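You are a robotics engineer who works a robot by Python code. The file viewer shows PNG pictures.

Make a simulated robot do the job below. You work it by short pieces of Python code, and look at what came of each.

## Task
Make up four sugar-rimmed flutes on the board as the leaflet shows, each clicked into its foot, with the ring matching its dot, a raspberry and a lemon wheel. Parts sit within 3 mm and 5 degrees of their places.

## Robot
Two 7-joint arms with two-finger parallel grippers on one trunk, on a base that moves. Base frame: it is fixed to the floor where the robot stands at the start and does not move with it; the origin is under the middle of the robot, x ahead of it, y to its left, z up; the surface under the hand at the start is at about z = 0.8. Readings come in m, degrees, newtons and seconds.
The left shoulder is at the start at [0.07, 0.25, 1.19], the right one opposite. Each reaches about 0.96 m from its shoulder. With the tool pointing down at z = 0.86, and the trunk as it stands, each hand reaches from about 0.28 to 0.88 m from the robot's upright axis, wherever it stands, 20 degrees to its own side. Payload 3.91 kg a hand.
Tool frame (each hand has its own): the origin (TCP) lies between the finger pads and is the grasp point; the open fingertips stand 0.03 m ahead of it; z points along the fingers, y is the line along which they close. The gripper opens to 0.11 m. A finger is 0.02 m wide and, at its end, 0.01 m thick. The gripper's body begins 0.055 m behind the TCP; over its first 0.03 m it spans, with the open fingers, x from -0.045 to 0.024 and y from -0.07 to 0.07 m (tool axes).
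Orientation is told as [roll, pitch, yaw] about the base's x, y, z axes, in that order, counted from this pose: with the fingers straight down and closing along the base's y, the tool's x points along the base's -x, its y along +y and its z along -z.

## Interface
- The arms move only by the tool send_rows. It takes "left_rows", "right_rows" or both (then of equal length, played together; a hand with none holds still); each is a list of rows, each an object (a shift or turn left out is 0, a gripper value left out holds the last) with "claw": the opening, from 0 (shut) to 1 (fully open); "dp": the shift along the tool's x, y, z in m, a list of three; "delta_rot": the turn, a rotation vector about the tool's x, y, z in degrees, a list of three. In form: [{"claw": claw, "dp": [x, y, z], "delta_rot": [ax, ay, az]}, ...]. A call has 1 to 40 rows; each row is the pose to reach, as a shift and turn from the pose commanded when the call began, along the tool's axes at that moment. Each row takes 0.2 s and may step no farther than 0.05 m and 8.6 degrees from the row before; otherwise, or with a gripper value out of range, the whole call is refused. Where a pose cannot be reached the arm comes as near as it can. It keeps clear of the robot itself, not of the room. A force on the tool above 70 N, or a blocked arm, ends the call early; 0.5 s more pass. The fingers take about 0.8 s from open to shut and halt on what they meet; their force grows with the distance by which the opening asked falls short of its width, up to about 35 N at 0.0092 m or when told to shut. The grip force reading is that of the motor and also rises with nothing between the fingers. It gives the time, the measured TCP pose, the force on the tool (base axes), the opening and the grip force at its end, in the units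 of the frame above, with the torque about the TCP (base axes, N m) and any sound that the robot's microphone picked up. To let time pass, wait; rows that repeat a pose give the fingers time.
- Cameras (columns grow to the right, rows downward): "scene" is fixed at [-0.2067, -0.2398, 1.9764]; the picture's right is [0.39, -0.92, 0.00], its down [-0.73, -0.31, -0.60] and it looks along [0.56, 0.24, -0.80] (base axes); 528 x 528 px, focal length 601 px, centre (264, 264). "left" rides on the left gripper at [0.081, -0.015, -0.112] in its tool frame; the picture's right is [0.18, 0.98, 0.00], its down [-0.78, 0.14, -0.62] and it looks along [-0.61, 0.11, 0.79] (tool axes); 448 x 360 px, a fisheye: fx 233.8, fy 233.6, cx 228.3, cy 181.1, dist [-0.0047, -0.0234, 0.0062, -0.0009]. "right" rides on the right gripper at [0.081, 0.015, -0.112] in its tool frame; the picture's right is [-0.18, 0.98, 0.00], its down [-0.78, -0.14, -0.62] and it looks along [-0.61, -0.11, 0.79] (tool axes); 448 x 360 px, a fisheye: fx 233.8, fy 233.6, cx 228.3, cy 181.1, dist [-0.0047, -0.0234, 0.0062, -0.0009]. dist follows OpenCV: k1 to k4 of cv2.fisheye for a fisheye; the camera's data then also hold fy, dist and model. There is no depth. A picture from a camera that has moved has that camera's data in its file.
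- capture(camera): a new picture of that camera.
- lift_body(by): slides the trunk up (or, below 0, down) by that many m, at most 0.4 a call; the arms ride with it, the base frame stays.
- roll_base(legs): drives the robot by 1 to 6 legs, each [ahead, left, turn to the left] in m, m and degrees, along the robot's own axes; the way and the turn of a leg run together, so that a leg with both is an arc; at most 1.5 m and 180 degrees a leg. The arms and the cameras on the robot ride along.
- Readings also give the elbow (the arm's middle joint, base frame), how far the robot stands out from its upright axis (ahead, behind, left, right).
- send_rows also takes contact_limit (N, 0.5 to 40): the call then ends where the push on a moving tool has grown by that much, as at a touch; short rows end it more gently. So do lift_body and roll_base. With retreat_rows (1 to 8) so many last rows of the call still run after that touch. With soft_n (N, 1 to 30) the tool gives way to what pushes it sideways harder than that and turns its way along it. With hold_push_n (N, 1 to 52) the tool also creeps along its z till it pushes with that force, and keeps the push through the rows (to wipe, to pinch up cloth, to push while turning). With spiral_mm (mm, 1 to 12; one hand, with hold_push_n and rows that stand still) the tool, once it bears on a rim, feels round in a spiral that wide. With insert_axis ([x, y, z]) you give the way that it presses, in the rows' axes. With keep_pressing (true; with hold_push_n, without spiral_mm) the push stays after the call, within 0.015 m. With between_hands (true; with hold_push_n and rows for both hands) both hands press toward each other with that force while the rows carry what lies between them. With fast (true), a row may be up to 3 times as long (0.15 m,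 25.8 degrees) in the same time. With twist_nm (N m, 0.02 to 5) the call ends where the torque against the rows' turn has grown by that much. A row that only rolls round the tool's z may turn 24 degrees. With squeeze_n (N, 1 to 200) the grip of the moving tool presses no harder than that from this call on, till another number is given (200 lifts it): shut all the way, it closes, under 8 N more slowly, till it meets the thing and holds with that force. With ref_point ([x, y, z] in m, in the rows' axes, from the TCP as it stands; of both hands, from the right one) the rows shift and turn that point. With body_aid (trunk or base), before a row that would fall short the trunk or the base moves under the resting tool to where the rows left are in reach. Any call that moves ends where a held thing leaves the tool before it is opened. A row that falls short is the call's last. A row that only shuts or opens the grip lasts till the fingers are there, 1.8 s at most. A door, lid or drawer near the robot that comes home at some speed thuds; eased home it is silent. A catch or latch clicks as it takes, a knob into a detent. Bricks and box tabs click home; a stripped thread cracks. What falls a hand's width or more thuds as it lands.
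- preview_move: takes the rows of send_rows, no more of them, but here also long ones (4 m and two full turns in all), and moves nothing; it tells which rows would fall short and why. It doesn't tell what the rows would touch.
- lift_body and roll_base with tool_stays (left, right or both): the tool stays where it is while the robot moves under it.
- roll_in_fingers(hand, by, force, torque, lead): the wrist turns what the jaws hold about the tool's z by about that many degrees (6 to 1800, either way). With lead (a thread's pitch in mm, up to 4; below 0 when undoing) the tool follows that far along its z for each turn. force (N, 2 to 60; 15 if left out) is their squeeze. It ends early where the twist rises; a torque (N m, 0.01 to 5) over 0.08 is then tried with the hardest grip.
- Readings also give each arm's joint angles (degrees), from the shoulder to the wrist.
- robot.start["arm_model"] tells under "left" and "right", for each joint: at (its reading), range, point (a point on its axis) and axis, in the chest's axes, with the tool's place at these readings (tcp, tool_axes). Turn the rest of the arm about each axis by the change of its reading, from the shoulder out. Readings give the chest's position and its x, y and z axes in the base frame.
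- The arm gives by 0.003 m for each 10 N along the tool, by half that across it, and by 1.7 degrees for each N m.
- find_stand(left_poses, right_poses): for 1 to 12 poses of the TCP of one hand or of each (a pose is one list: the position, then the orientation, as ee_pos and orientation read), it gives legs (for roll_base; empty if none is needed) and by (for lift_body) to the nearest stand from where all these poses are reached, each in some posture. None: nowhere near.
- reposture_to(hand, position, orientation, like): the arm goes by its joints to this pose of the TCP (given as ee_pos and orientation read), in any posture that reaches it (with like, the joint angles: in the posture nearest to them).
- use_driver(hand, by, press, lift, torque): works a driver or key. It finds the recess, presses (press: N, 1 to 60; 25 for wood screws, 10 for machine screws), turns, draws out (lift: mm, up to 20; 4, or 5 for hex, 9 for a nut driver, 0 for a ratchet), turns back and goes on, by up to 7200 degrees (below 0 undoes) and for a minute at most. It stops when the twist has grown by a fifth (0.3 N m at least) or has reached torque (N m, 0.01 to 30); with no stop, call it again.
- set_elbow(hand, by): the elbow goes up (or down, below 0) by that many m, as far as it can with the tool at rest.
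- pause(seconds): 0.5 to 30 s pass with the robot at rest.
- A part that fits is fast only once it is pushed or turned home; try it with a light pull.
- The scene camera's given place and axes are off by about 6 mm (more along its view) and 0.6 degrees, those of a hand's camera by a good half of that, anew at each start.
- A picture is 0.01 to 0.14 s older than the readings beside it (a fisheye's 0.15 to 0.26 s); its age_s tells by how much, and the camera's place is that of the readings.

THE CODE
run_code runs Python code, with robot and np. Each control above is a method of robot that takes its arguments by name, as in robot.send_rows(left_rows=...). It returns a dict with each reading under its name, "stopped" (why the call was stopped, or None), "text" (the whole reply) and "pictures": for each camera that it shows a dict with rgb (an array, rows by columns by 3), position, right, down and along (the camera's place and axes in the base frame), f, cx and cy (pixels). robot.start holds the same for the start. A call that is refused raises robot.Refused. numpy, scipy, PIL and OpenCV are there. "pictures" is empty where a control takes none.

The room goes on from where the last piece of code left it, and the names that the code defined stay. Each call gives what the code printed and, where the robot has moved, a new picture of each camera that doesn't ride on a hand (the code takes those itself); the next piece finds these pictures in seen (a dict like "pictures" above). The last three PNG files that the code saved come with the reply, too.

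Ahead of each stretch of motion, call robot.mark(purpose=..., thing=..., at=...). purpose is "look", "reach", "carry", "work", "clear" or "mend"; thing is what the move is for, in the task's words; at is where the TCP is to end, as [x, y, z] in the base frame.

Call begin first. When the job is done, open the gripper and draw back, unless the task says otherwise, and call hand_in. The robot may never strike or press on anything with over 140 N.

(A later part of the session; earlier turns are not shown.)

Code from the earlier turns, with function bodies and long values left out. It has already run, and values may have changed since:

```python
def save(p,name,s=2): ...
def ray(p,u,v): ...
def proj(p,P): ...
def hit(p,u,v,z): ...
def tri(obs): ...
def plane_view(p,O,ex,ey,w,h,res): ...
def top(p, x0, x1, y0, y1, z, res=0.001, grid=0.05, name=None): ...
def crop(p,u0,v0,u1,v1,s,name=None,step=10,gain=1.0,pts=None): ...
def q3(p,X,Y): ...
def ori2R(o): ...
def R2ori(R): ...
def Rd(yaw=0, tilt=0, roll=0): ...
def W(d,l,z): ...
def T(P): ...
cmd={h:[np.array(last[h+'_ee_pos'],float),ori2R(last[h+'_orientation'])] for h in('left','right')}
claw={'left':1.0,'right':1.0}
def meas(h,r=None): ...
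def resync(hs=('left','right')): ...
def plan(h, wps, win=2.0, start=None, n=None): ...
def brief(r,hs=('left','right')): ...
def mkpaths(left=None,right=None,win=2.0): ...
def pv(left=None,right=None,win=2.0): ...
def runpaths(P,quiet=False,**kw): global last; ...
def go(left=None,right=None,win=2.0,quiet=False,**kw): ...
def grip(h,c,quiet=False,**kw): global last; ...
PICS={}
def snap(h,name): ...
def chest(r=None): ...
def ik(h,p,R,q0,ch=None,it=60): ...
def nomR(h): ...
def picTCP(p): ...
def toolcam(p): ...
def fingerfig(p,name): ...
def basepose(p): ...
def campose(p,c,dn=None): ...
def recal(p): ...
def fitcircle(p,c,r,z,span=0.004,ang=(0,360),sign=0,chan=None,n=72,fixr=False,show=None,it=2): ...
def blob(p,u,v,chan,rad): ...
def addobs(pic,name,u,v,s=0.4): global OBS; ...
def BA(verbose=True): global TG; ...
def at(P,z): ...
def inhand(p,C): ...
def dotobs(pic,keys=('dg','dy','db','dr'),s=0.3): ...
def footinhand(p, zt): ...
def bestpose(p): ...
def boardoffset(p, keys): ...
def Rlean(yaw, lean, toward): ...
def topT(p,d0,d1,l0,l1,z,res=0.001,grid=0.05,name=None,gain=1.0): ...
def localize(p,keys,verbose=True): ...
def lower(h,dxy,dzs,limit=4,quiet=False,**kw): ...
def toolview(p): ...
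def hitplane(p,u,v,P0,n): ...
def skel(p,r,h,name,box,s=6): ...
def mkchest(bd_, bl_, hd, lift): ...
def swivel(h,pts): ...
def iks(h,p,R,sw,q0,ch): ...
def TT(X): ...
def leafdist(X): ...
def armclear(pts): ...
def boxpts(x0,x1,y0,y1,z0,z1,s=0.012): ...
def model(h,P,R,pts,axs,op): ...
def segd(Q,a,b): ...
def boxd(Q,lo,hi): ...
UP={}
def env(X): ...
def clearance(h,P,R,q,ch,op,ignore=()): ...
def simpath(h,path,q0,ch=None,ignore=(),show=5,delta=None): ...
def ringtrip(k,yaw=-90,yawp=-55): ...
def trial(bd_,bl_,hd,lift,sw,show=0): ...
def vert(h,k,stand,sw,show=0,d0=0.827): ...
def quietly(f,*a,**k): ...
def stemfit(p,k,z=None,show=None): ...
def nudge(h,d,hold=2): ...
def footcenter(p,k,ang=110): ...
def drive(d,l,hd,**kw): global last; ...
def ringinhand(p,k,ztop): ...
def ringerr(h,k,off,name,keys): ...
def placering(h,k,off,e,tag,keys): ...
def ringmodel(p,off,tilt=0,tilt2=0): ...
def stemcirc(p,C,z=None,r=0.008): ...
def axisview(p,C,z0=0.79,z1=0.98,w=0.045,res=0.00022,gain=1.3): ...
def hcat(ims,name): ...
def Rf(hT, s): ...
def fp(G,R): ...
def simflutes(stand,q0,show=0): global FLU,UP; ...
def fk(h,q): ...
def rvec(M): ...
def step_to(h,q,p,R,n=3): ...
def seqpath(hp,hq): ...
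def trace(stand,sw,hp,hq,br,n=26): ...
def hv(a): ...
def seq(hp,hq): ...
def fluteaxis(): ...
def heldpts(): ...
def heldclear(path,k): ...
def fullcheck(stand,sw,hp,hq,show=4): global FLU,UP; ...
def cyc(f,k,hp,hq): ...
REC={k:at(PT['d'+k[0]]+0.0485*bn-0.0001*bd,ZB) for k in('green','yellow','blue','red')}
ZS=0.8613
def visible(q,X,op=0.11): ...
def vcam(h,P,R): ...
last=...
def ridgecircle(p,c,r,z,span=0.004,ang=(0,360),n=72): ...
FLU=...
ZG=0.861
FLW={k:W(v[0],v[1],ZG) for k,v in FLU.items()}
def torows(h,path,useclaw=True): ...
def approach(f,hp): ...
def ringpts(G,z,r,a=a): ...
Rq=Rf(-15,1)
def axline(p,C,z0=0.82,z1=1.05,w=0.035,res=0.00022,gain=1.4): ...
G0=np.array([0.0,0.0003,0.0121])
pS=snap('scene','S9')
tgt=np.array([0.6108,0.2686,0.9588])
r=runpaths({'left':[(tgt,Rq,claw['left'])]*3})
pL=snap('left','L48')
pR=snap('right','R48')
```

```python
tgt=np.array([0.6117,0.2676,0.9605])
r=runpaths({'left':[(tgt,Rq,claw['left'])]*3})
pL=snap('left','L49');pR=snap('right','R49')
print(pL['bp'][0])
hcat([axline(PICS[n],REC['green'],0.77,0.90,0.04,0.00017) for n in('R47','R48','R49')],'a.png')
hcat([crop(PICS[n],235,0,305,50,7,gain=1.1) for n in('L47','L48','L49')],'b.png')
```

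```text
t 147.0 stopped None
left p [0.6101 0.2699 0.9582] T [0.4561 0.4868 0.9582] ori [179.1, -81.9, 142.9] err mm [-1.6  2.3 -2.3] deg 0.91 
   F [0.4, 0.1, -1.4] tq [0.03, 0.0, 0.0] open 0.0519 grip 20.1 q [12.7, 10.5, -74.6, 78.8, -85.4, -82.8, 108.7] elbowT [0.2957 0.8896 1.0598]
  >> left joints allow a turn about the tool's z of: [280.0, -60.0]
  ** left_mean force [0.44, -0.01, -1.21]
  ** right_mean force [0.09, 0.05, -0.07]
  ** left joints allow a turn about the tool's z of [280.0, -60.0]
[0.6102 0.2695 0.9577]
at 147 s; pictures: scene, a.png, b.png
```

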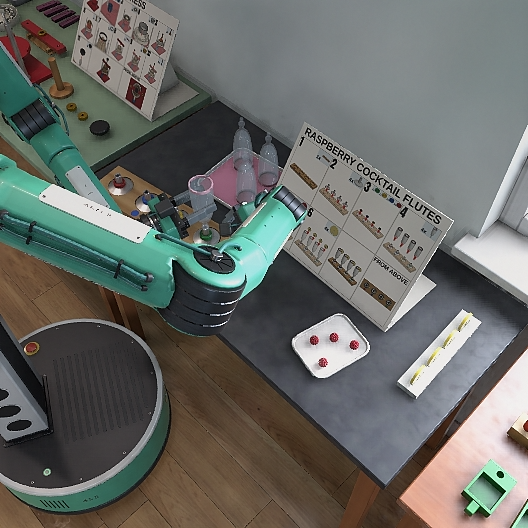

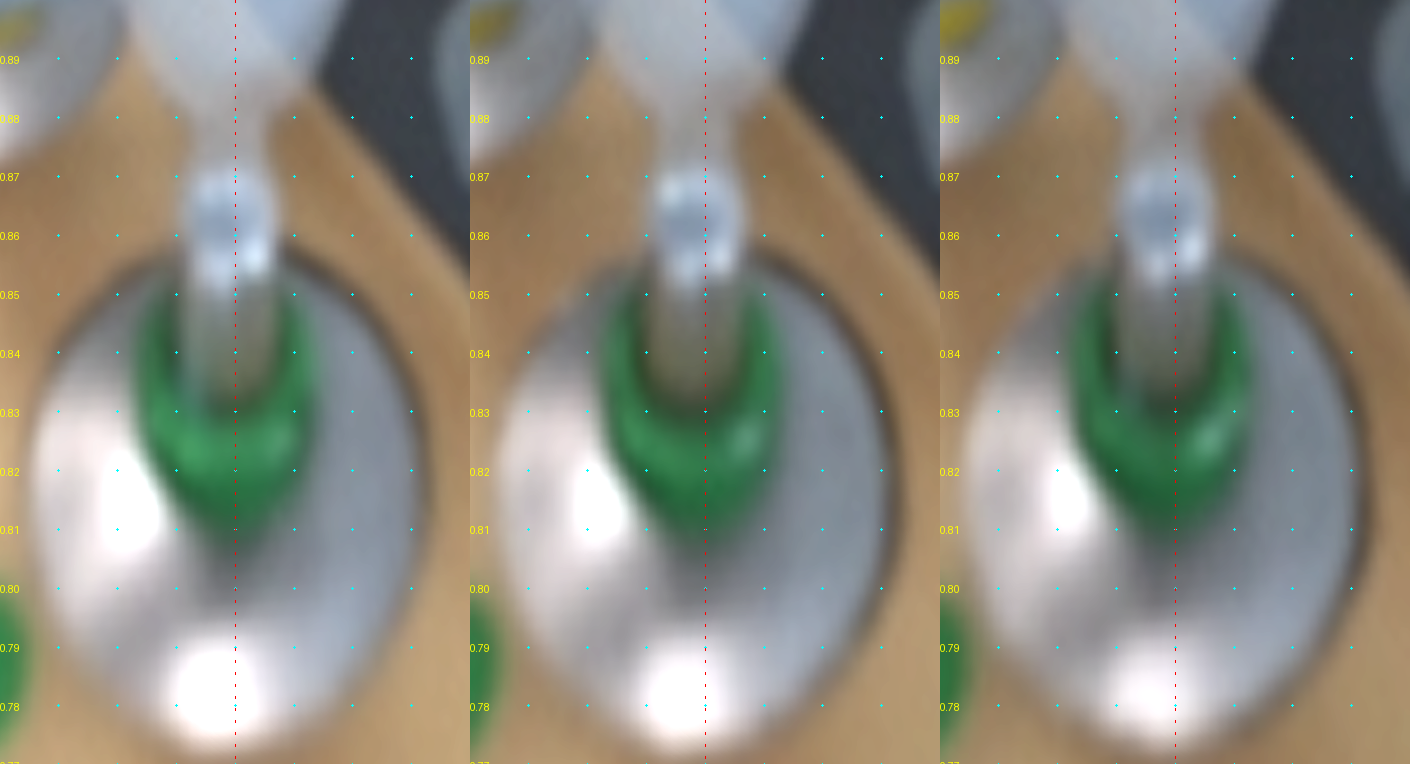

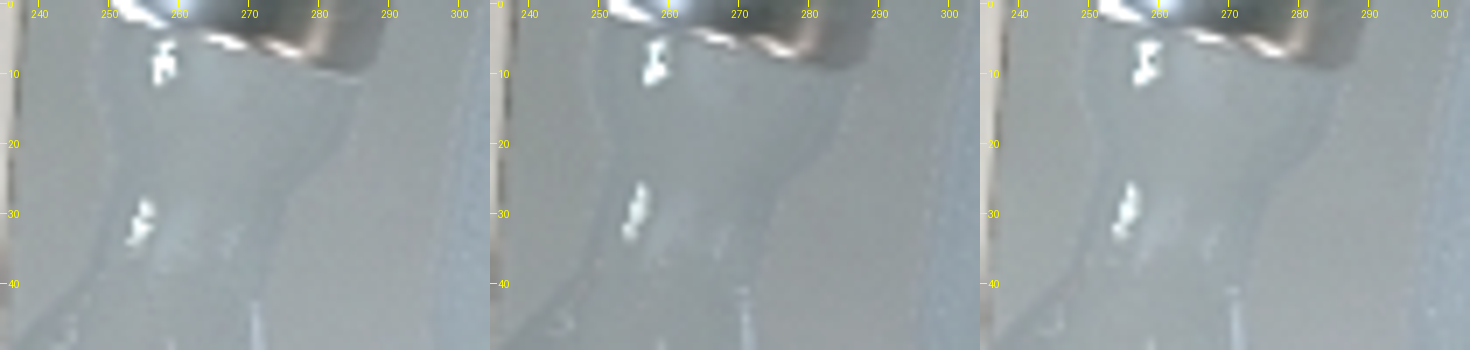

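```python
P_,R_=PICS['L49']['bp'];a=fluteaxis()
print('axis now',R_@a,'foot now',np.round((P_+R_@(G0+a*0.135)-REC['green'])*1000,1))
for n in('L45','L47','L48'):
    P2,R2=PICS[n]['bp'];print(n,'axis',R2@a,'foot',np.round((P2+R2@(G0+a*0.135)-REC['green'])*1000,1))
cmd['left']=[P_.copy(),R_.copy()]
foot=P_+R_@(G0+a*0.135)+[0.0005,-0.0005,-0.003]
pdown=foot-Rq@(G0+a*0.135);print(pdown)
UP['green']=1.011
def cyc(f,k,hp,hq):
    Rp=Rf(hp,0);Rq=Rf(hq,1);G=FLW[f];g=T(G);c=T(REC[k]);Gq=at(REC[k],0.957)
    pre=[fp(G-0.075*Rp[:,2]+[0,0,0.03],Rp),fp(G-0.05*Rp[:,2],Rp),fp(G,Rp)]
    mid=W(0.55,0.70,1.03) if k in('green','yellow') else W(0.57,0.73,1.04)
    carry=[fp(G+[0,0,0.035],Rp),fp(G-0.06*hv(hp)+[0,0,0.12],Rf(hp,0.05)),fp(mid,Rf((hp+hq)/2,0.55)),fp(at(REC[k],1.02)+W(0.01,0.015,0),Rf(hq,0.95)),fp(Gq+[0,0,0.04],Rq),fp(Gq,Rq)]
    back=[fp(Gq-0.055*hv(hq),Rq),fp(W(c[0]-0.045,c[1]+0.10,1.0),Rf(hq,0.95)),fp(W(0.50,max(c[1]+0.125,0.73),1.02),Rf((hp+hq)/2,0.55)),fp(W(0.56,0.73,0.98),Rf(hp,0.05))]
    return pre,carry,back
for hp in(-45,-50,-55):
    pre,carry,back=cyc('f1','green',hp,-15)
    wps=[dict(back[0],v=0.025)]+back[1:]+approach('f1',hp)
    sv=claw['left'];claw['left']=0.075/0.11
    P=mkpaths(left=wps);claw['left']=sv
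    print(hp);simpath('left',P['left'][3:],last['left_joint angles'],show=7,ignore=[('finger','f1')])
```

```text
axis now [-0.011   0.0114 -0.9999] foot now [-2.3  0.5  2.1]
L45 axis [ 0.0012  0.0045 -1.    ] foot [ 2.3  0.1 18.9]
L47 axis [ 0.0116 -0.005  -0.9999] foot [ 2.3 -2.7  0.3]
L48 axis [-0.0061  0.0064 -1.    ] foot [-1.5 -0.6  1. ]
[0.6093 0.2705 0.9545]
-45
left rows 36 margin (28, 'j6', 0) end q [ 31.  27. -85.  66. -82. -42. -40.] swivel 78  clear: ['wrist-stem_blue 0.010@30', 'fore-stem_blue 0.010@30', 'finger-up_green 0.012@0', 'finger-f3 0.015@34', 'flange-stem_blue 0.018@29', 'wrist-board 0.021@32', 'body-board 0.023@30']
-50
left rows 36 margin (28, 'j6', 0) end q [ 31.  28. -85.  65. -89. -39. -33.] swivel 81  clear: ['finger-up_green 0.012@0', 'finger-f3 0.014@34', 'wrist-stem_blue 0.022@30', 'fore-stem_blue 0.024@30', 'wrist-board 0.027@30', 'body-table 0.027@34', 'body-board 0.029@29']
-55
left rows 36 margin (28, 'j6', 0) end q [ 32.  28. -85.  64. -98. -36. -25.] swivel 83  clear: ['finger-up_green 0.012@0', 'finger-f3 0.012@34', 'body-table 0.027@34', 'wrist-stem_blue 0.033@30', 'body-f1 0.034@34', 'body-board 0.036@29', 'wrist-board 0.037@30']
at 147 s; pictures: none, as the robot has not moved
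```

```python
pdown=pdown+[0.0003,-0.0004,0]
robot.mark(purpose='carry',thing='flute',at=[float(x) for x in pdown])
r=runpaths({'left':[((pdown+cmd['left'][0])/2,Rq,claw['left']),(pdown,Rq,claw['left']),(pdown,Rq,claw['left'])]})
robot.mark(purpose='clear',thing='flute',at=[float(x) for x in back[0]['p']])
r=grip('left',0.075)
pR=snap('right','R50')
hcat([axline(PICS[n],REC['green'],0.77,1.03,0.04,0.00028) for n in('R45','R47','R50')],'a.png')
```

```text
t 148.0 stopped None
left p [0.6095 0.2692 0.9556] T [0.4559 0.486  0.9556] ori [-178.4, -81.1, 140.2] err mm [-0.1 -0.9  1.1] deg 0.35 
   F [0.5, 0.3, -0.1] tq [0.05, 0.01, 0.01] open 0.0519 grip 20.4 q [12.7, 10.3, -74.8, 77.8, -86.2, -83.2, 110.0] elbowT [0.295  0.881  1.0615]
  >> left joints allow a turn about the tool's z of: [280.0, -60.0]
  ** left joints allow a turn about the tool's z of [280.0, -60.0]
t 148.8 stopped None
left p [0.6093 0.2696 0.956 ] T [0.4555 0.4862 0.956 ] ori [-178.6, -81.1, 140.7] err mm [-0.3 -0.5  1.5] deg 0.25 
   F [-0.1, -0.5, -1.0] tq [0.0, 0.03, 0.03] open 0.0748 grip 0.1 q [12.7, 10.3, -74.8, 78.0, -86.2, -83.2, 109.8] elbowT [0.296  0.8836 1.0617]
  >> left joints allow a turn about the tool's z of: [280.0, -60.0]
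  ** left_mean force [0.25, 0.07, 0.2]
  ** right_mean force [0.42, 0.13, 0.32]
  ** left joints allow a turn about the tool's z of [280.0, -60.0]
at 149 s; pictures: scene, a.png
```

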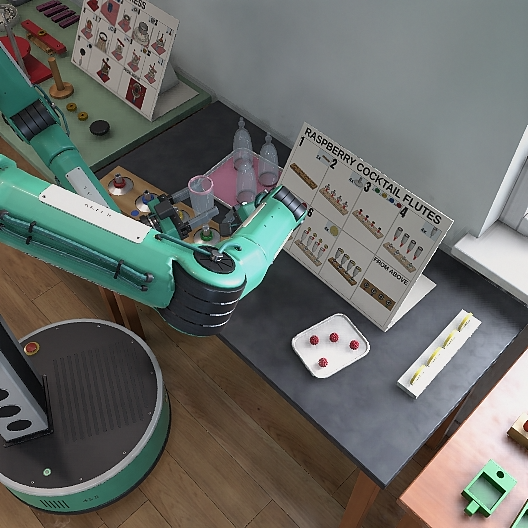

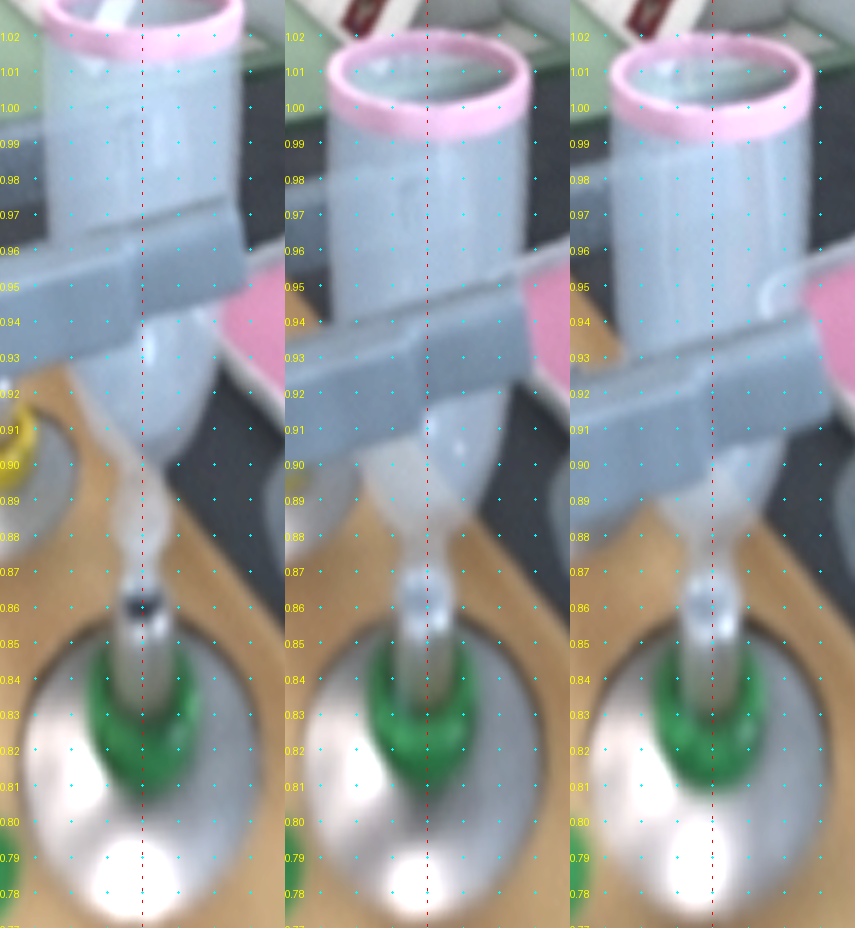

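```python
UP['green']=1.010
hp=-52
pre,carry,back=cyc('f1','green',hp,-15)
wps=[dict(back[0],v=0.025)]+back[1:]+approach('f1',hp)
P=mkpaths(left=wps);simpath('left',P['left'][3:],last['left_joint angles'],show=5,ignore=[('finger','f1')])
r=pv(left=wps);assert 'short' not in r['text']
robot.mark(purpose='reach',thing='flute',at=[float(x) for x in pre[-1]['p']])
r=runpaths(P)
def flutecheck(p,G,name,gain=1.4):
    qq=toolcam(p);a=fluteaxis();u=np.array([0,1.,0]);v=np.cross(a,u);t=np.linspace(0,6.283,25)[:-1]
    pts=np.vstack([proj(qq,G+a*(z-ZG)+r*(np.outer(np.cos(t),u)+np.outer(np.sin(t),v))) for z,r in((0.9535,0.0083),(0.805,0.027),(0.9,0.0225))])
    return crop(p,150,0,330,220,4,name,gain=gain,pts=pts)
pL=snap('left','L50');print('inhand',inhand(pL,FLW['f1']))
hcat([flutecheck(PICS['L43'],inhand(PICS['L43'],FLW['f2']),None),flutecheck(pL,inhand(pL,FLW['f1']),None)],'a.png')
```

```text
left rows 36 margin (28, 'j6', 0) end q [ 32.  28. -85.  64. -93. -37. -30.] swivel 81  clear: ['finger-up_green 0.012@0', 'finger-f3 0.013@34', 'wrist-stem_blue 0.026@30', 'body-table 0.027@34', 'fore-stem_blue 0.030@30']
rows 39 every row is in reach
t 156.8 stopped None
left p [0.793  0.2416 0.8649] T [0.6356 0.5322 0.8649] ori [0.2, 81.1, 105.0] err mm [ 1.  -1.3  2. ] deg 0.22 
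   F [-0.9, -0.3, -0.2] tq [-0.02, 0.02, -0.01] open 0.0701 grip 0.1 q [31.3, 28.5, -84.0, 65.8, -92.5, -36.9, -31.5] elbowT [0.4327 0.9475 1.1426]
  >> left joints allow a turn about the tool's z of: [140.0, -200.0]
  ** left joints allow a turn about the tool's z of [140.0, -200.0]
inhand [-0.0018  0.0003  0.0116]
at 157 s; pictures: scene, a.png
```

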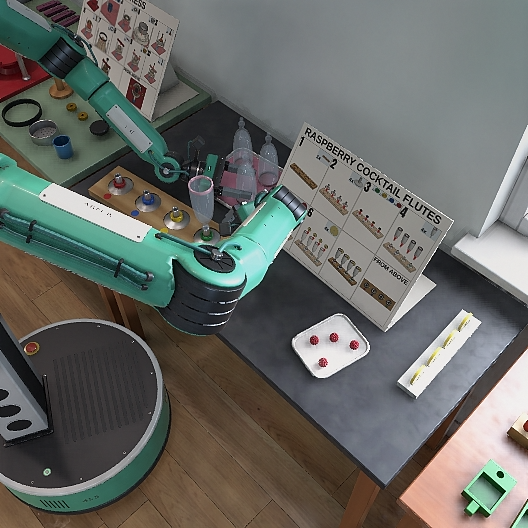

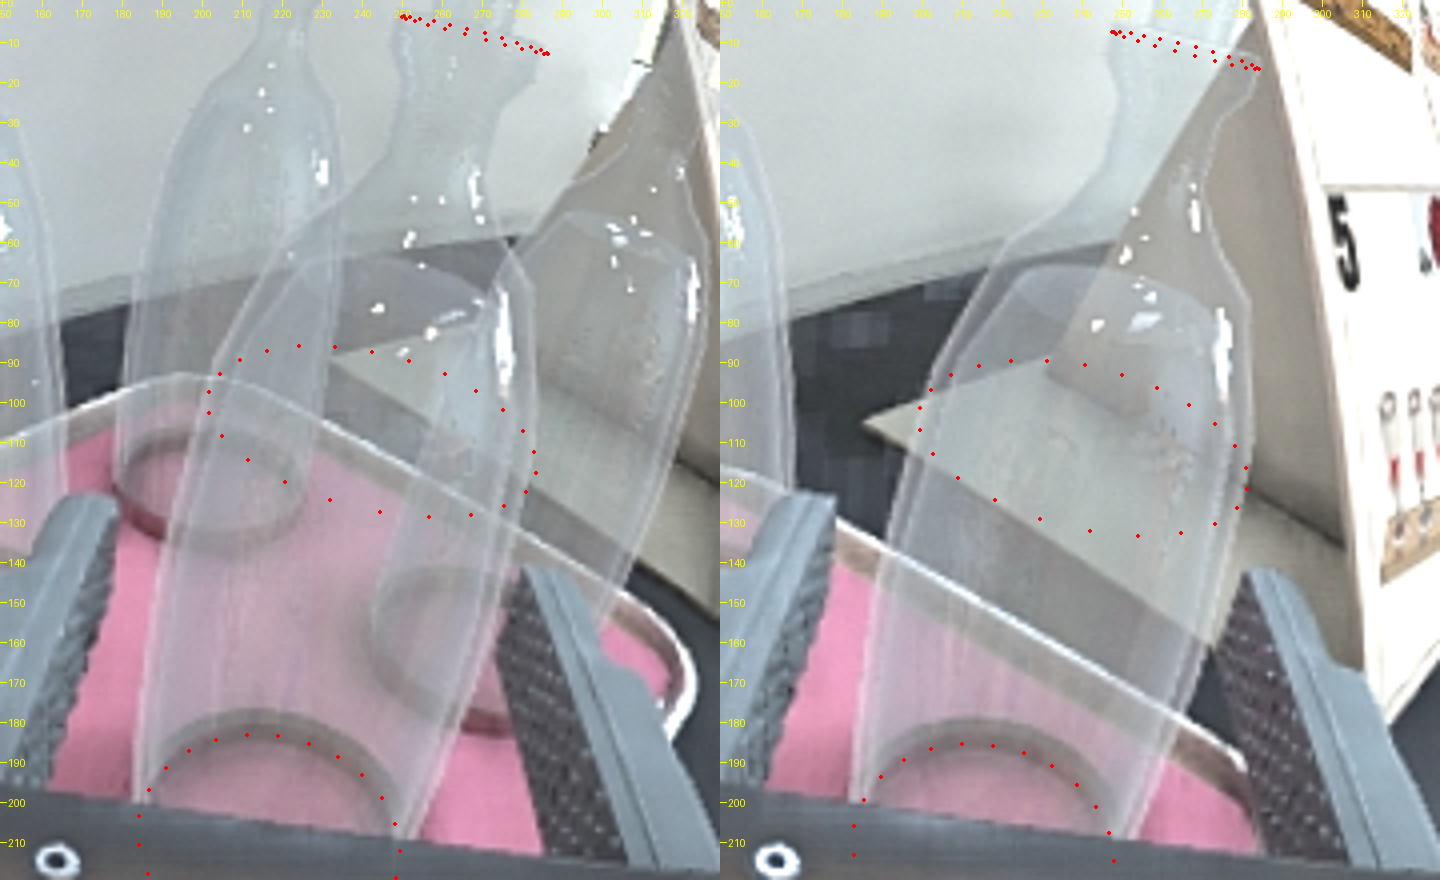

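```python
r=grip('left',0,squeeze_n=22)
pL=snap('left','L51');cmd['left']=[pL['bp'][0].copy(),cmd['left'][1]]
Gh=inhand(pL,FLW['f1']);print('inhand',Gh,inhand(PICS['L50'],FLW['f1']))
hcat([flutecheck(PICS['L44'],G0,None),flutecheck(pL,Gh*[1,0,1],None)],'a.png')
FLU.pop('f1',None)
hq=-15;Rq=Rf(hq,1)
def hoverwps(f,k,hp,hq,Gh,off=(-0.0005,-0.0008)):
    pre,carry,back=cyc(f,k,hp,hq);Rq=Rf(hq,1)
    H=lambda z:dict(p=at(REC[k],z)+[off[0],off[1],0]-Rq@Gh,R=Rq)
    return [dict(p=cmd['left'][0]+[0,0,0.035],v=0.02)]+carry[1:4]+[dict(H(0.990),v=0.02),dict(H(0.978),v=0.008),dict(t=1.3)]
wps=hoverwps('f1','yellow',hp,hq,Gh*[1,0,1])
P=mkpaths(left=wps)
simpath('left',P['left'],last['left_joint angles'],show=6);print(heldclear(P['left'],'yellow'))
r=pv(left=wps)
```

```text
t 158.0 stopped None
left p [0.7925 0.2412 0.8645] T [0.6353 0.5317 0.8645] ori [0.2, 81.3, 105.4] err mm [ 0.5 -1.7  1.6] deg 0.36 
   F [0.0, -0.5, 0.2] tq [-0.01, -0.04, 0.0] open 0.0535 grip 19.7 q [31.2, 28.3, -83.9, 65.6, -92.5, -37.2, -31.6] elbowT [0.4325 0.9515 1.1404]
  >> left joints allow a turn about the tool's z of: [140.0, -200.0]
  ** left_mean force [0.07, 0.06, 0.1]
  ** right_mean force [-0.22, 0.2, 0.05]
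  ** left joints allow a turn about the tool's z of [140.0, -200.0]
inhand [-0.002  -0.0001  0.0108] [-0.0018  0.0003  0.0116]
left rows 33 margin (33, 'j4', 17) end q [  2.  22. -68.  93. -92. -80. 109.] swivel 23  clear: ['body-table 0.033@0', 'finger-f3 0.038@0', 'wrist-board 0.039@0', 'wrist-stem_blue 0.041@0', 'fore-board 0.042@0', 'fore-stem_blue 0.045@0']
[('f3', (0.035, 1)), ('up_green', (0.045, 32)), ('board', (0.047, 31))]
rows 33 every row is in reach
at 158 s; pictures: scene, a.png
```

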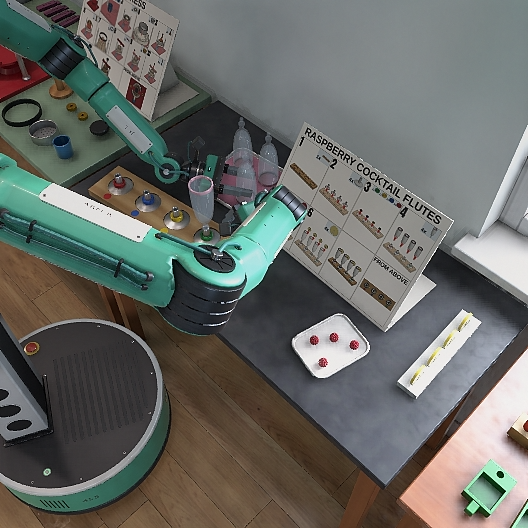

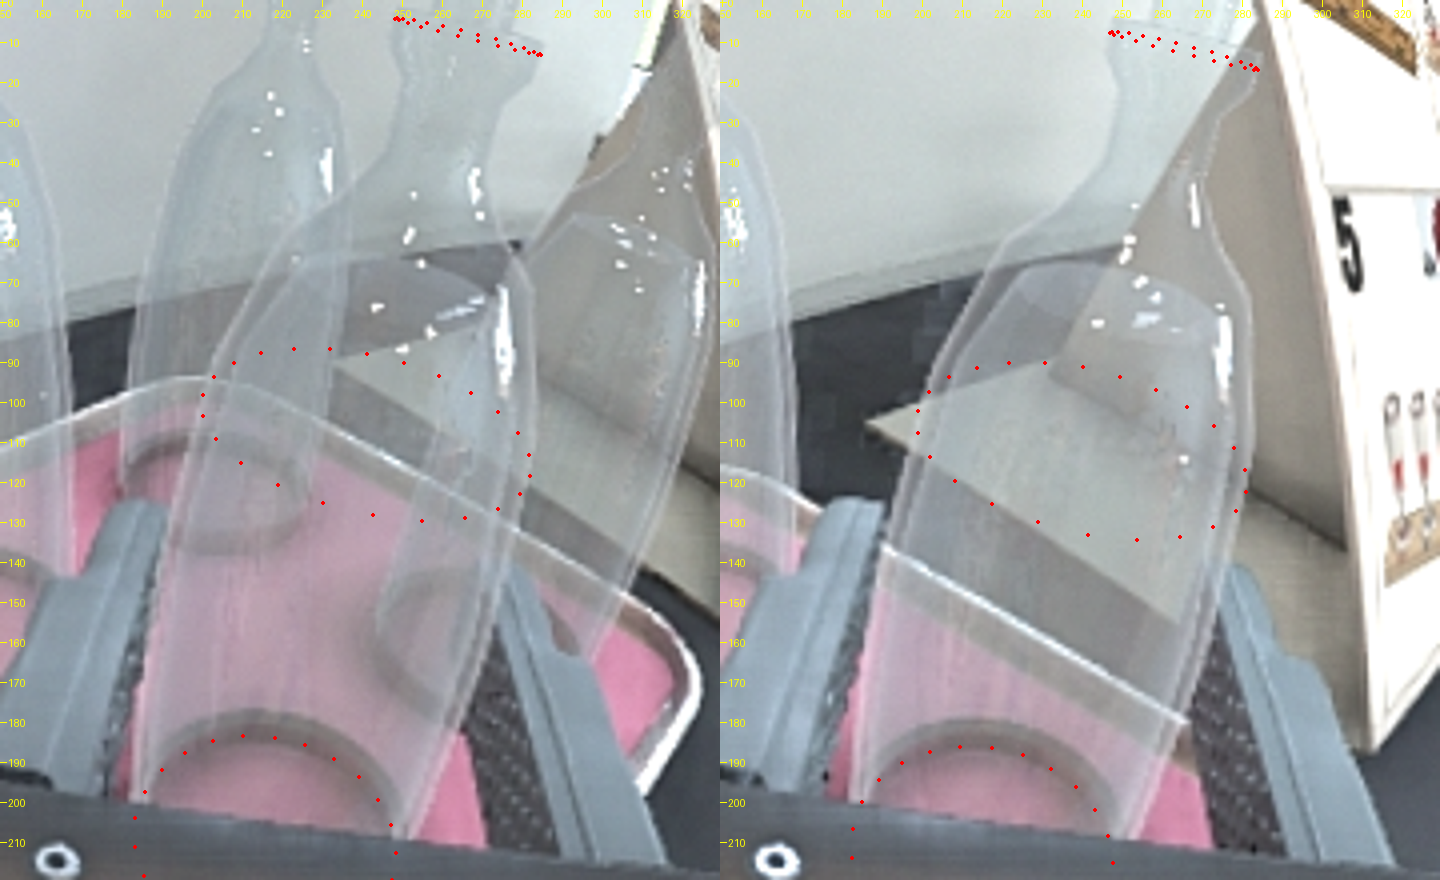

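```python
Gh=np.array([-0.0016,0.0003,0.0112])
wps=hoverwps('f1','yellow',hp,hq,Gh)
robot.mark(purpose='carry',thing='flute',at=[float(x) for x in wps[-2]['p']])
r=go(left=wps)
def hovercheck(k,tag,Gh):
    pL=snap('left','L'+tag);pR=snap('right','R'+tag);pS=snap('scene','S'+tag)
    hcat([axline(pR,REC[k]),axline(pS,REC[k]),axline(pR,REC[k],0.82,0.92,0.02,0.0001),axline(pS,REC[k],0.82,0.92,0.02,0.0001)],'a.png')
    P_,R_=pL['bp'];a=fluteaxis();tip=P_+R_@(Gh+a*0.109);print('pred tip',np.round((tip-at(REC[k],ZS))*1000,1),'axis',R_@a,'bp-cmd',np.round((P_-cmd['left'][0])*1000,1))
    for p in(pR,pS):
        v=REC[k]-p['position'];print('view heading world %.0f'%np.degrees(np.arctan2(v[1],v[0])),'dist',np.linalg.norm(v))
    return pL,pR,pS
pL,pR,pS=hovercheck('yellow','52',Gh)
hcat([crop(PICS['L51'],170,0,310,215,4,gain=1.2),crop(pL,170,0,310,215,4,gain=1.2)],'b.png')
save(pR,'c.png')
```

```text
t 164.8 stopped None
left p [0.6361 0.3678 0.9744] T [0.4418 0.5871 0.9744] ori [-177.8, -80.7, 140.0] err mm [ 0.7  1.8 -0.3] deg 0.49 
   F [-1.1, 0.0, -1.4] tq [-0.01, -0.01, 0.01] open 0.0535 grip 19.2 q [3.0, 22.4, -69.4, 93.1, -91.7, -81.2, 109.1] elbowT [0.2732 0.9857 1.0728]
  >> left joints allow a turn about the tool's z of: [280.0, -60.0]
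  ** left joints allow a turn about the tool's z of [280.0, -60.0]
pred tip [0.3 0.  7.3] axis [ 0.0002 -0.008  -1.    ] bp-cmd [ 0.7  1.7 -0.4]
view heading world 52 dist 0.4162954920700888
view heading world 35 dist 1.550537340206032
at 165 s; pictures: scene, a.png, b.png, c.png
```

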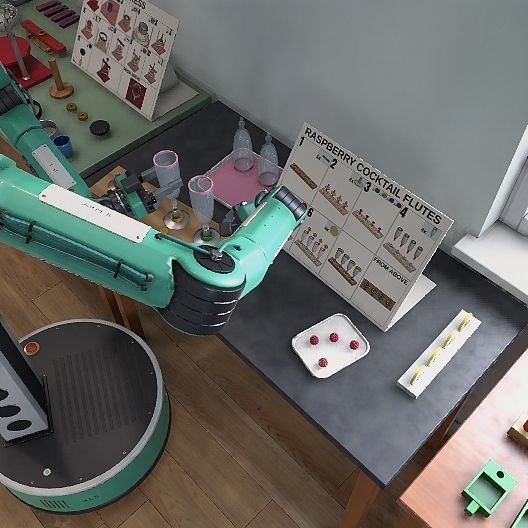

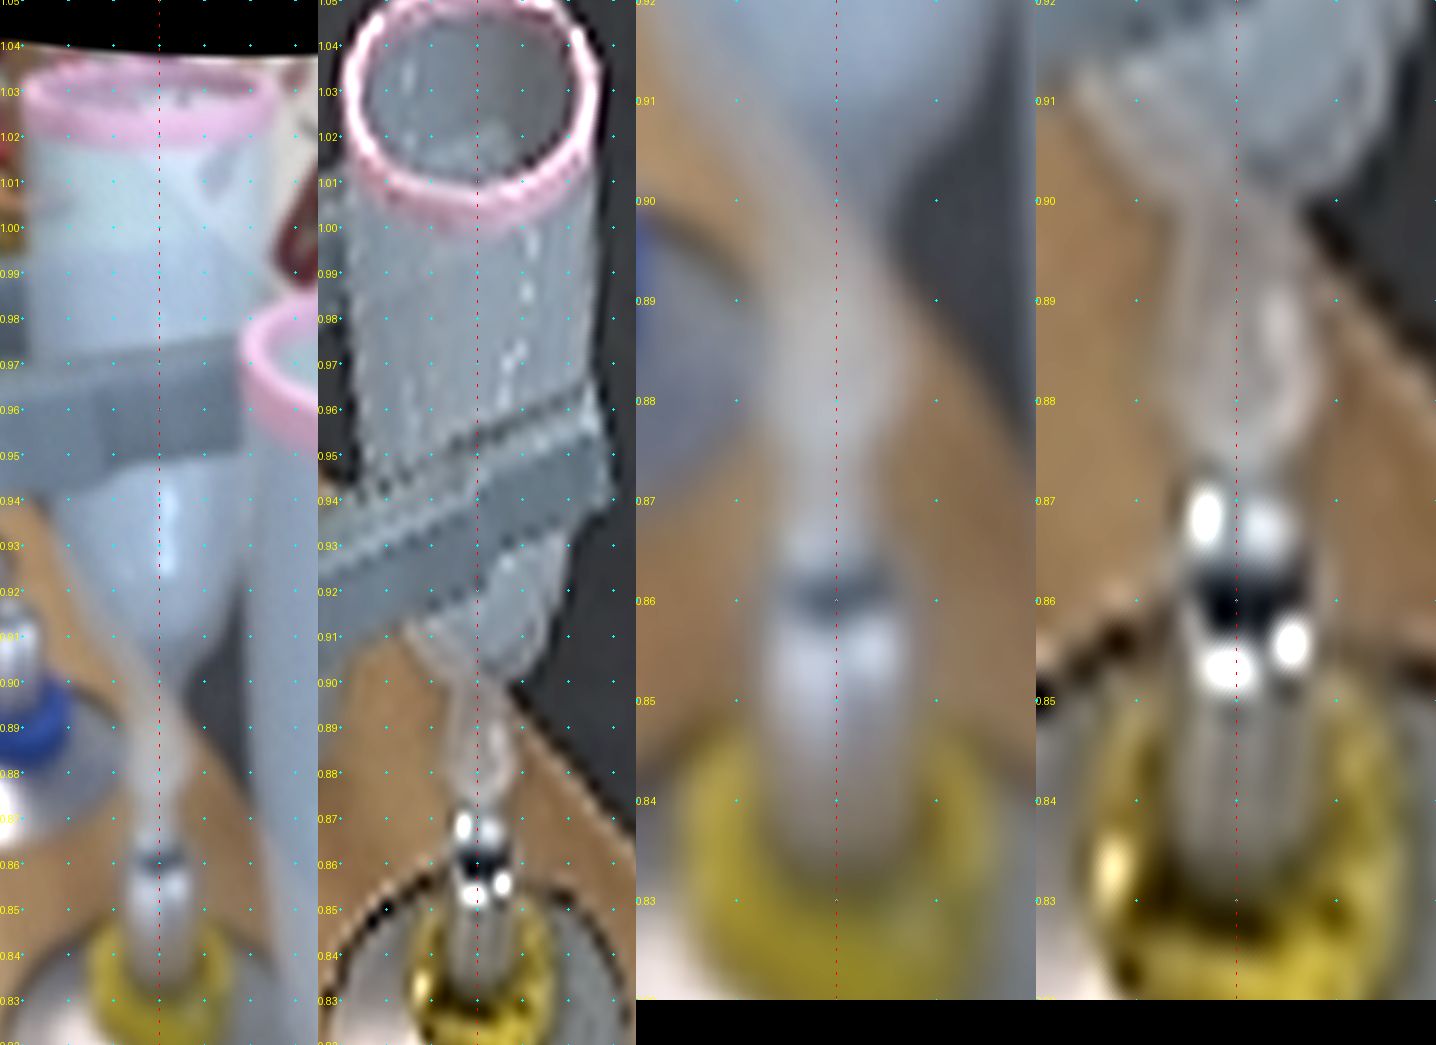

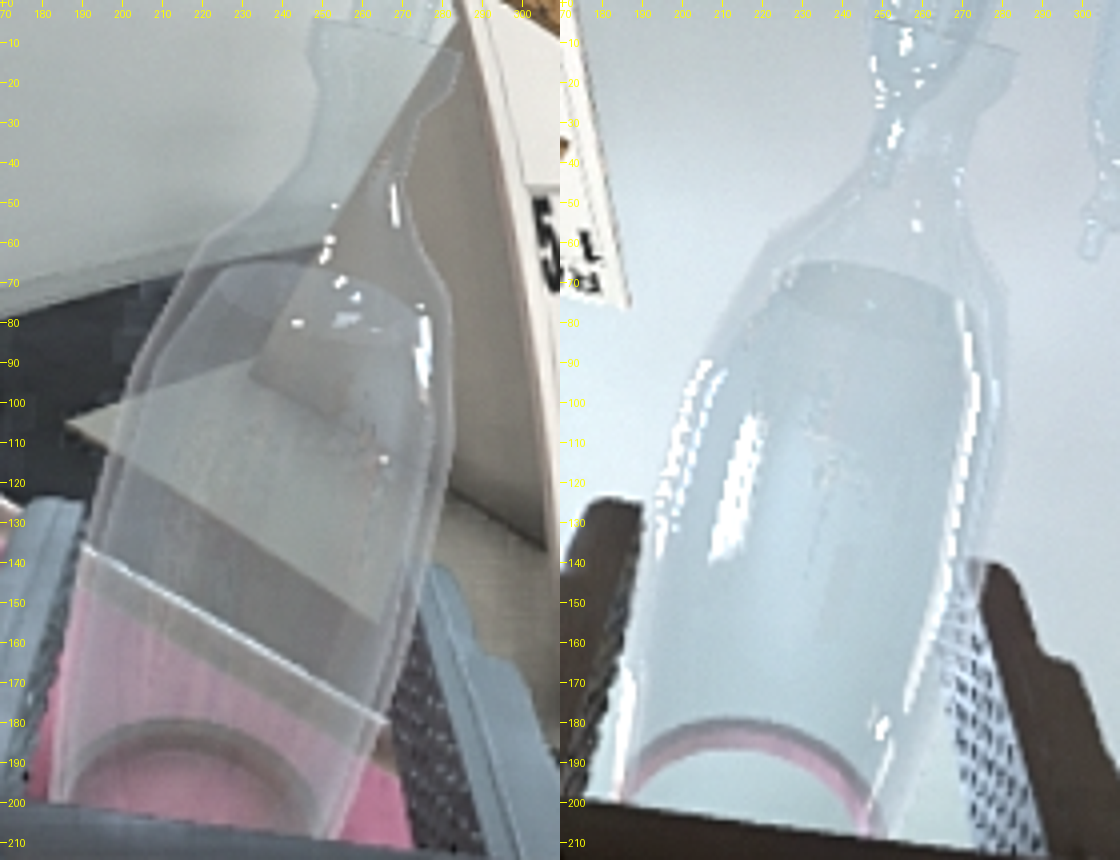

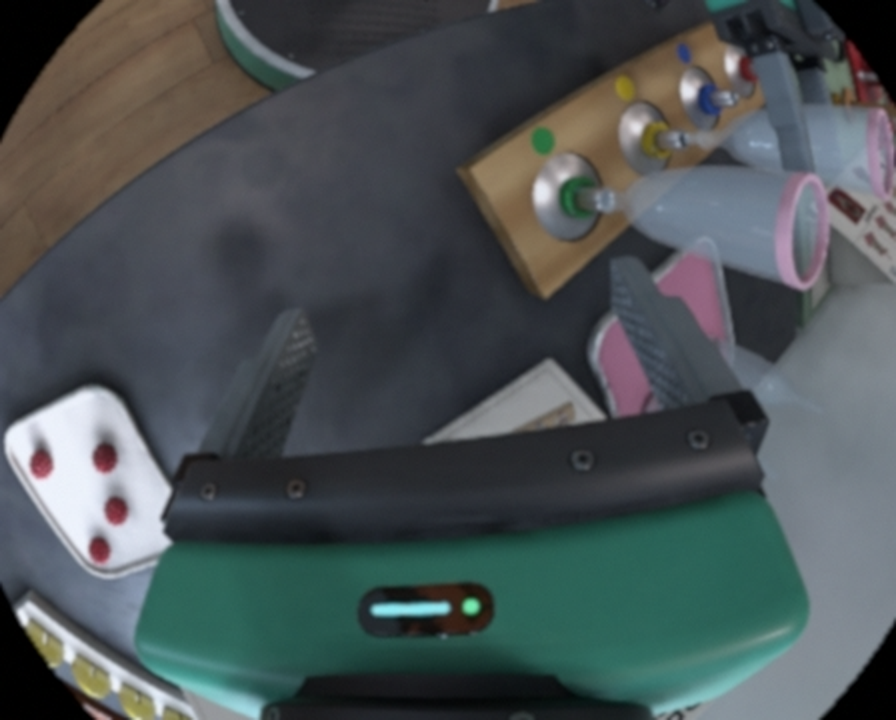

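```python
def insert(k,dxy,tag,z1=0.012):
    robot.mark(purpose='work',thing='flute',at=[float(x) for x in cmd['left'][0]+[dxy[0],dxy[1],-0.02]])
    line=cmd['left'][0]+[dxy[0],dxy[1],0];Rq=cmd['left'][1].copy()
    r=lower('left',dxy,[0.002,0.005,0.009,z1],limit=5)
    if r['stopped']: 
        cmd['left']=[at(line,cmd['left'][0][2]-0.001),Rq];return r
    r=lower('left',(0,0),[0.003,0.006,0.008,0.010,0.012,0.014,0.016],limit=18)
    if r['stopped']: cmd['left']=[at(line,cmd['left'][0][2]-0.002),Rq]
    snap('left','La'+tag);snap('right','Ra'+tag)
    if 'snap' not in str(r.get('heard')): return r
    c=cmd['left'][0]+[0,0,0.0055]
    r=runpaths({'left':[(c,Rq,claw['left'])]*3})
    snap('left','Lb'+tag);snap('right','Rb'+tag)
    print('z before/after pull',PICS['La'+tag]['bp'][0],PICS['Lb'+tag]['bp'][0])
    hcat([axline(PICS[n+tag],REC[k],0.77,0.90,0.04,0.00017) for n in('R','Ra','Rb')],'a.png')
    hcat([crop(PICS[n+tag],235,0,305,50,7,gain=1.1) for n in('L','La','Lb')],'b.png')
    return r
r=insert('yellow',(0.0003,-0.0004),'52')
```

```text
t 166.0 stopped None
left p [0.6355 0.3677 0.9619] T [0.4413 0.5868 0.9619] ori [-178.3, -80.7, 140.4] err mm [-0.2  2.1 -0.8] deg 0.41 
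   F [0.1, 0.7, -0.6] tq [-0.01, -0.03, 0.04] open 0.0535 grip 19.3 q [3.0, 21.7, -69.6, 90.4, -92.2, -81.4, 111.0] elbowT [0.2708 0.9806 1.0696]
  >> left joints allow a turn about the tool's z of: [280.0, -60.0]
  ** left joints allow a turn about the tool's z of [280.0, -60.0]
t 168.1 stopped stopped in row 7 (left hand): the force on the tool changed by as much as was asked; the commanded pose now lies on the row's line, as far along as the tool got
left p [0.6353 0.3662 0.9545] T [0.4417 0.5853 0.9545] ori [-177.3, -80.4, 139.5] err mm [-0.4  0.6  7.8] deg 0.76 
   F [1.5, -0.5, 2.0] tq [-0.02, -0.11, -0.02] open 0.0534 grip 19.1 q [3.1, 20.9, -69.5, 88.4, -92.9, -81.7, 112.5] elbowT [0.2682 0.9749 1.0676]
  >> left joints allow a turn about the tool's z of: [280.0, -60.0]
  >> heard: snap
  >> stopped in row 7 (left hand): the force on the tool changed by as much as was asked; the commanded pose now lies on the row's line, as far along as the tool got
  ** left joints allow a turn about the tool's z of [280.0, -60.0]
  ** heard snap
  ** stopped in row 7 (left hand) the force on the tool changed by as much as was asked; the commanded pose now lies on the row's line, as far along as the tool got
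t 168.8 stopped None
left p [0.6346 0.3659 0.9594] T [0.4412 0.5848 0.9594] ori [-176.7, -80.7, 139.0] err mm [-1.1  0.3  1.4] deg 0.66 
   F [-0.2, -0.4, -0.9] tq [0.01, -0.01, 0.01] open 0.0534 grip 19.5 q [2.9, 21.2, -69.4, 89.6, -92.6, -81.5, 111.7] elbowT [0.2659 0.9773 1.0686]
  >> left joints allow a turn about the tool's z of: [280.0, -60.0]
  ** left_mean force [0.34, -0.38, -0.82]
  ** right_mean force [0.15, 0.02, -0.14]
  ** left joints allow a turn about the tool's z of [280.0, -60.0]
z before/after pull [0.6356 0.3662 0.954 ] [0.6346 0.3659 0.9587]
at 169 s; pictures: scene, a.png, b.png
```

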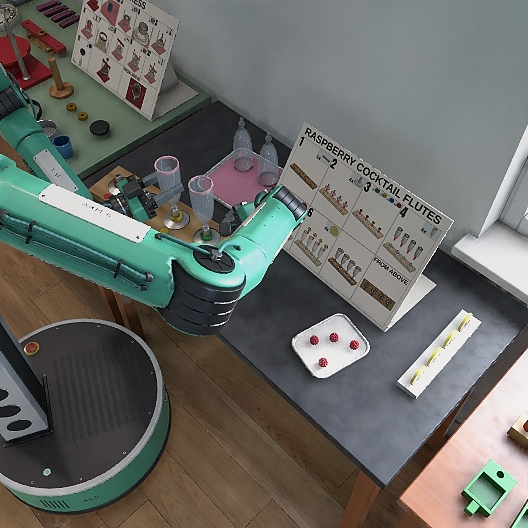

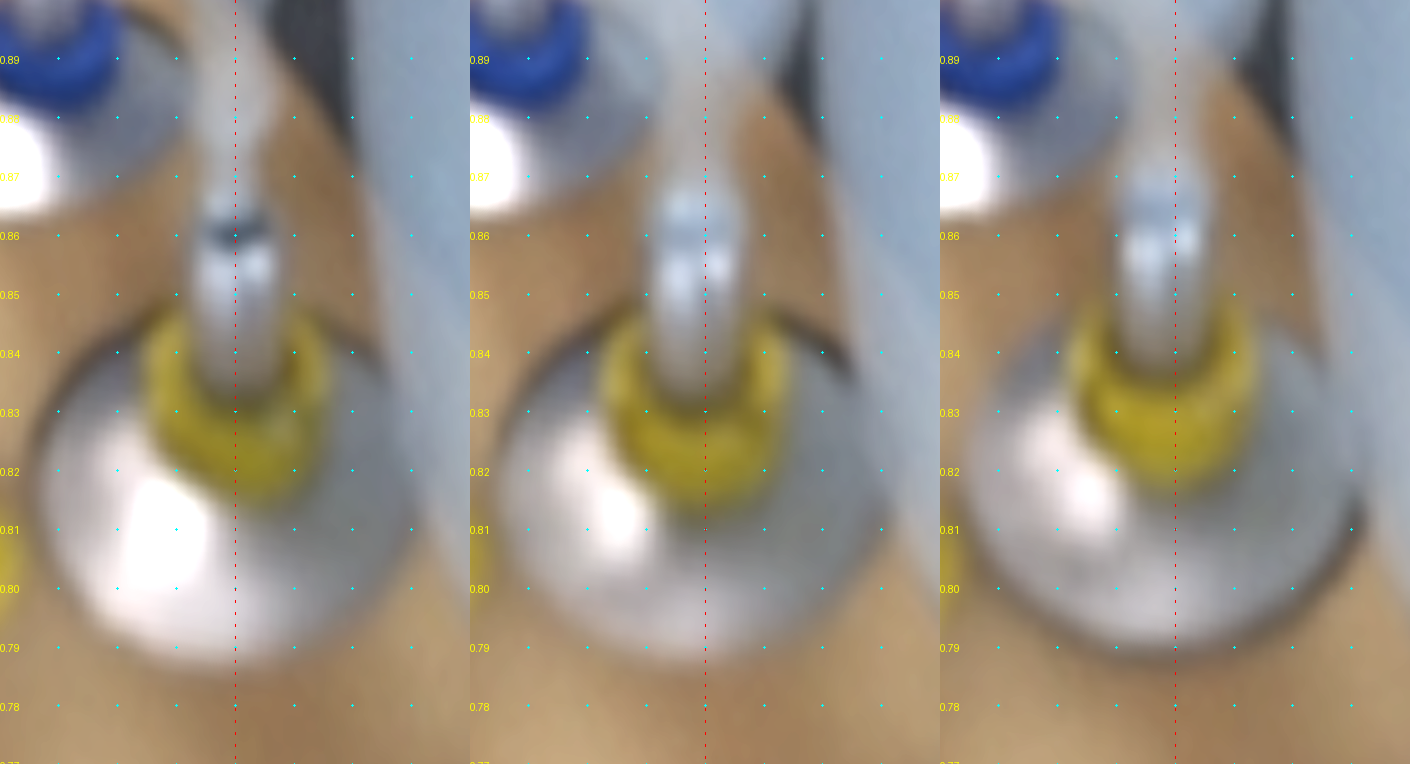

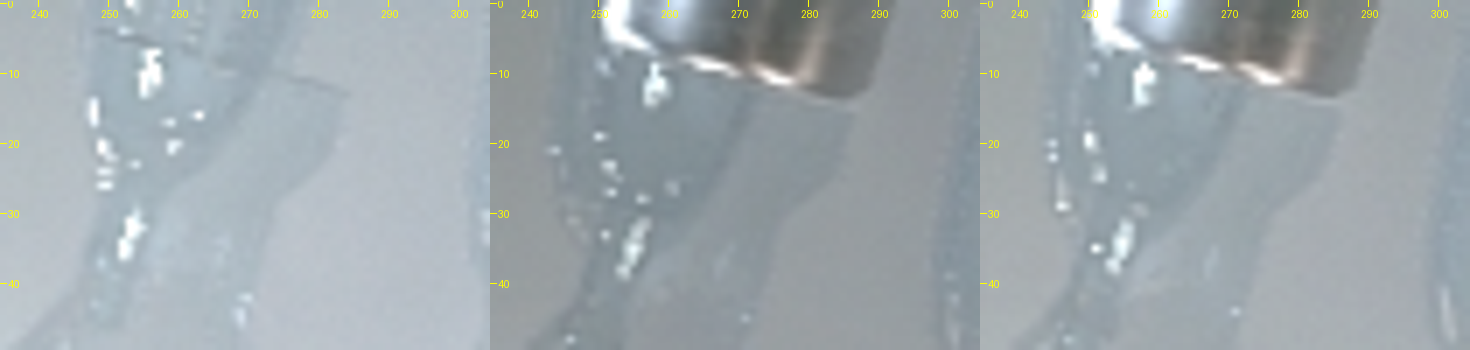

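```python
def footpos(n,Gh): 
    P2,R2=PICS[n]['bp'];return P2+R2@(Gh+fluteaxis()*0.135)
for n in('L52','La52','Lb52'): print(n,np.round((footpos(n,Gh)-REC['yellow'])*1000,1))
def setdown(k,tag,Gh,extra=(0,0),dz=0.0055):
    d=(footpos('L'+tag,Gh)+footpos('La'+tag,Gh))/2-footpos('Lb'+tag,Gh);d=d[:2]+np.array(extra);print('shift',np.round(d*1000,1))
    c=cmd['left'][0]+[d[0],d[1],0];Rq=cmd['left'][1]
    robot.mark(purpose='carry',thing='flute',at=[float(x) for x in c-[0,0,dz]])
    r=runpaths({'left':[(c-[0,0,z],Rq,claw['left']) for z in(0.0005,0.003,dz,dz)]},contact_limit=6)
    snap('left','Lc'+tag);snap('right','Rc'+tag)
    print('seated z',PICS['La'+tag]['bp'][0][2],'now',PICS['Lc'+tag]['bp'][0][2],np.round((footpos('Lc'+tag,Gh)-REC[k])*1000,1))
    return r
r=setdown('yellow','52',Gh)
if not r['stopped'] and PICS['Lc52']['bp'][0][2]<PICS['La52']['bp'][0][2]+0.002:
    robot.mark(purpose='clear',thing='flute',at=[float(x) for x in cmd['left'][0]-0.055*hv(hq)])
    grip('left',0.075)
snap('right','Rd52');snap('scene','Sd52')
hcat([axline(PICS[n],REC['yellow'],0.77,1.03,0.04,0.00028) for n in('R52','Rc52','Rd52','S52','Sd52')],'a.png')
```

```text
L52 [ 0.3 -0.2 20.3]
La52 [ 0.1 -2.2  0.1]
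Lb52 [-1.5 -2.2  4.8]
shift [1.7 1. ]
t 169.8 stopped None
left p [0.6358 0.3688 0.9548] T [0.4412 0.5879 0.9548] ori [-177.1, -80.6, 139.2] err mm [-1.6  2.3  2.3] deg 0.62 
   F [0.5, -0.2, 0.4] tq [-0.03, 0.0, 0.04] open 0.0534 grip 19.4 q [2.9, 21.2, -69.4, 88.7, -92.8, -81.5, 112.6] elbowT [0.2659 0.9773 1.0686]
  >> left joints allow a turn about the tool's z of: [280.0, -60.0]
  ** left joints allow a turn about the tool's z of [280.0, -60.0]
seated z 0.9539508248606355 now 0.9540368544822091 [0.1 0.6 0.1]
t 170.6 stopped None
left p [0.636  0.3678 0.9535] T [0.4417 0.5871 0.9535] ori [-178.0, -81.0, 140.2] err mm [-1.4  1.3  1. ] deg 0.36 
   F [-0.1, 0.4, -1.2] tq [0.0, 0.03, 0.04] open 0.0748 grip 0.1 q [2.8, 21.2, -69.4, 88.8, -92.6, -81.4, 112.3] elbowT [0.2659 0.9773 1.0686]
  >> left joints allow a turn about the tool's z of: [280.0, -60.0]
  ** left_mean force [-0.18, -0.06, 0.24]
  ** right_mean force [-0.16, 0.08, -0.06]
  ** left joints allow a turn about the tool's z of [280.0, -60.0]
at 171 s; pictures: scene, a.png
```

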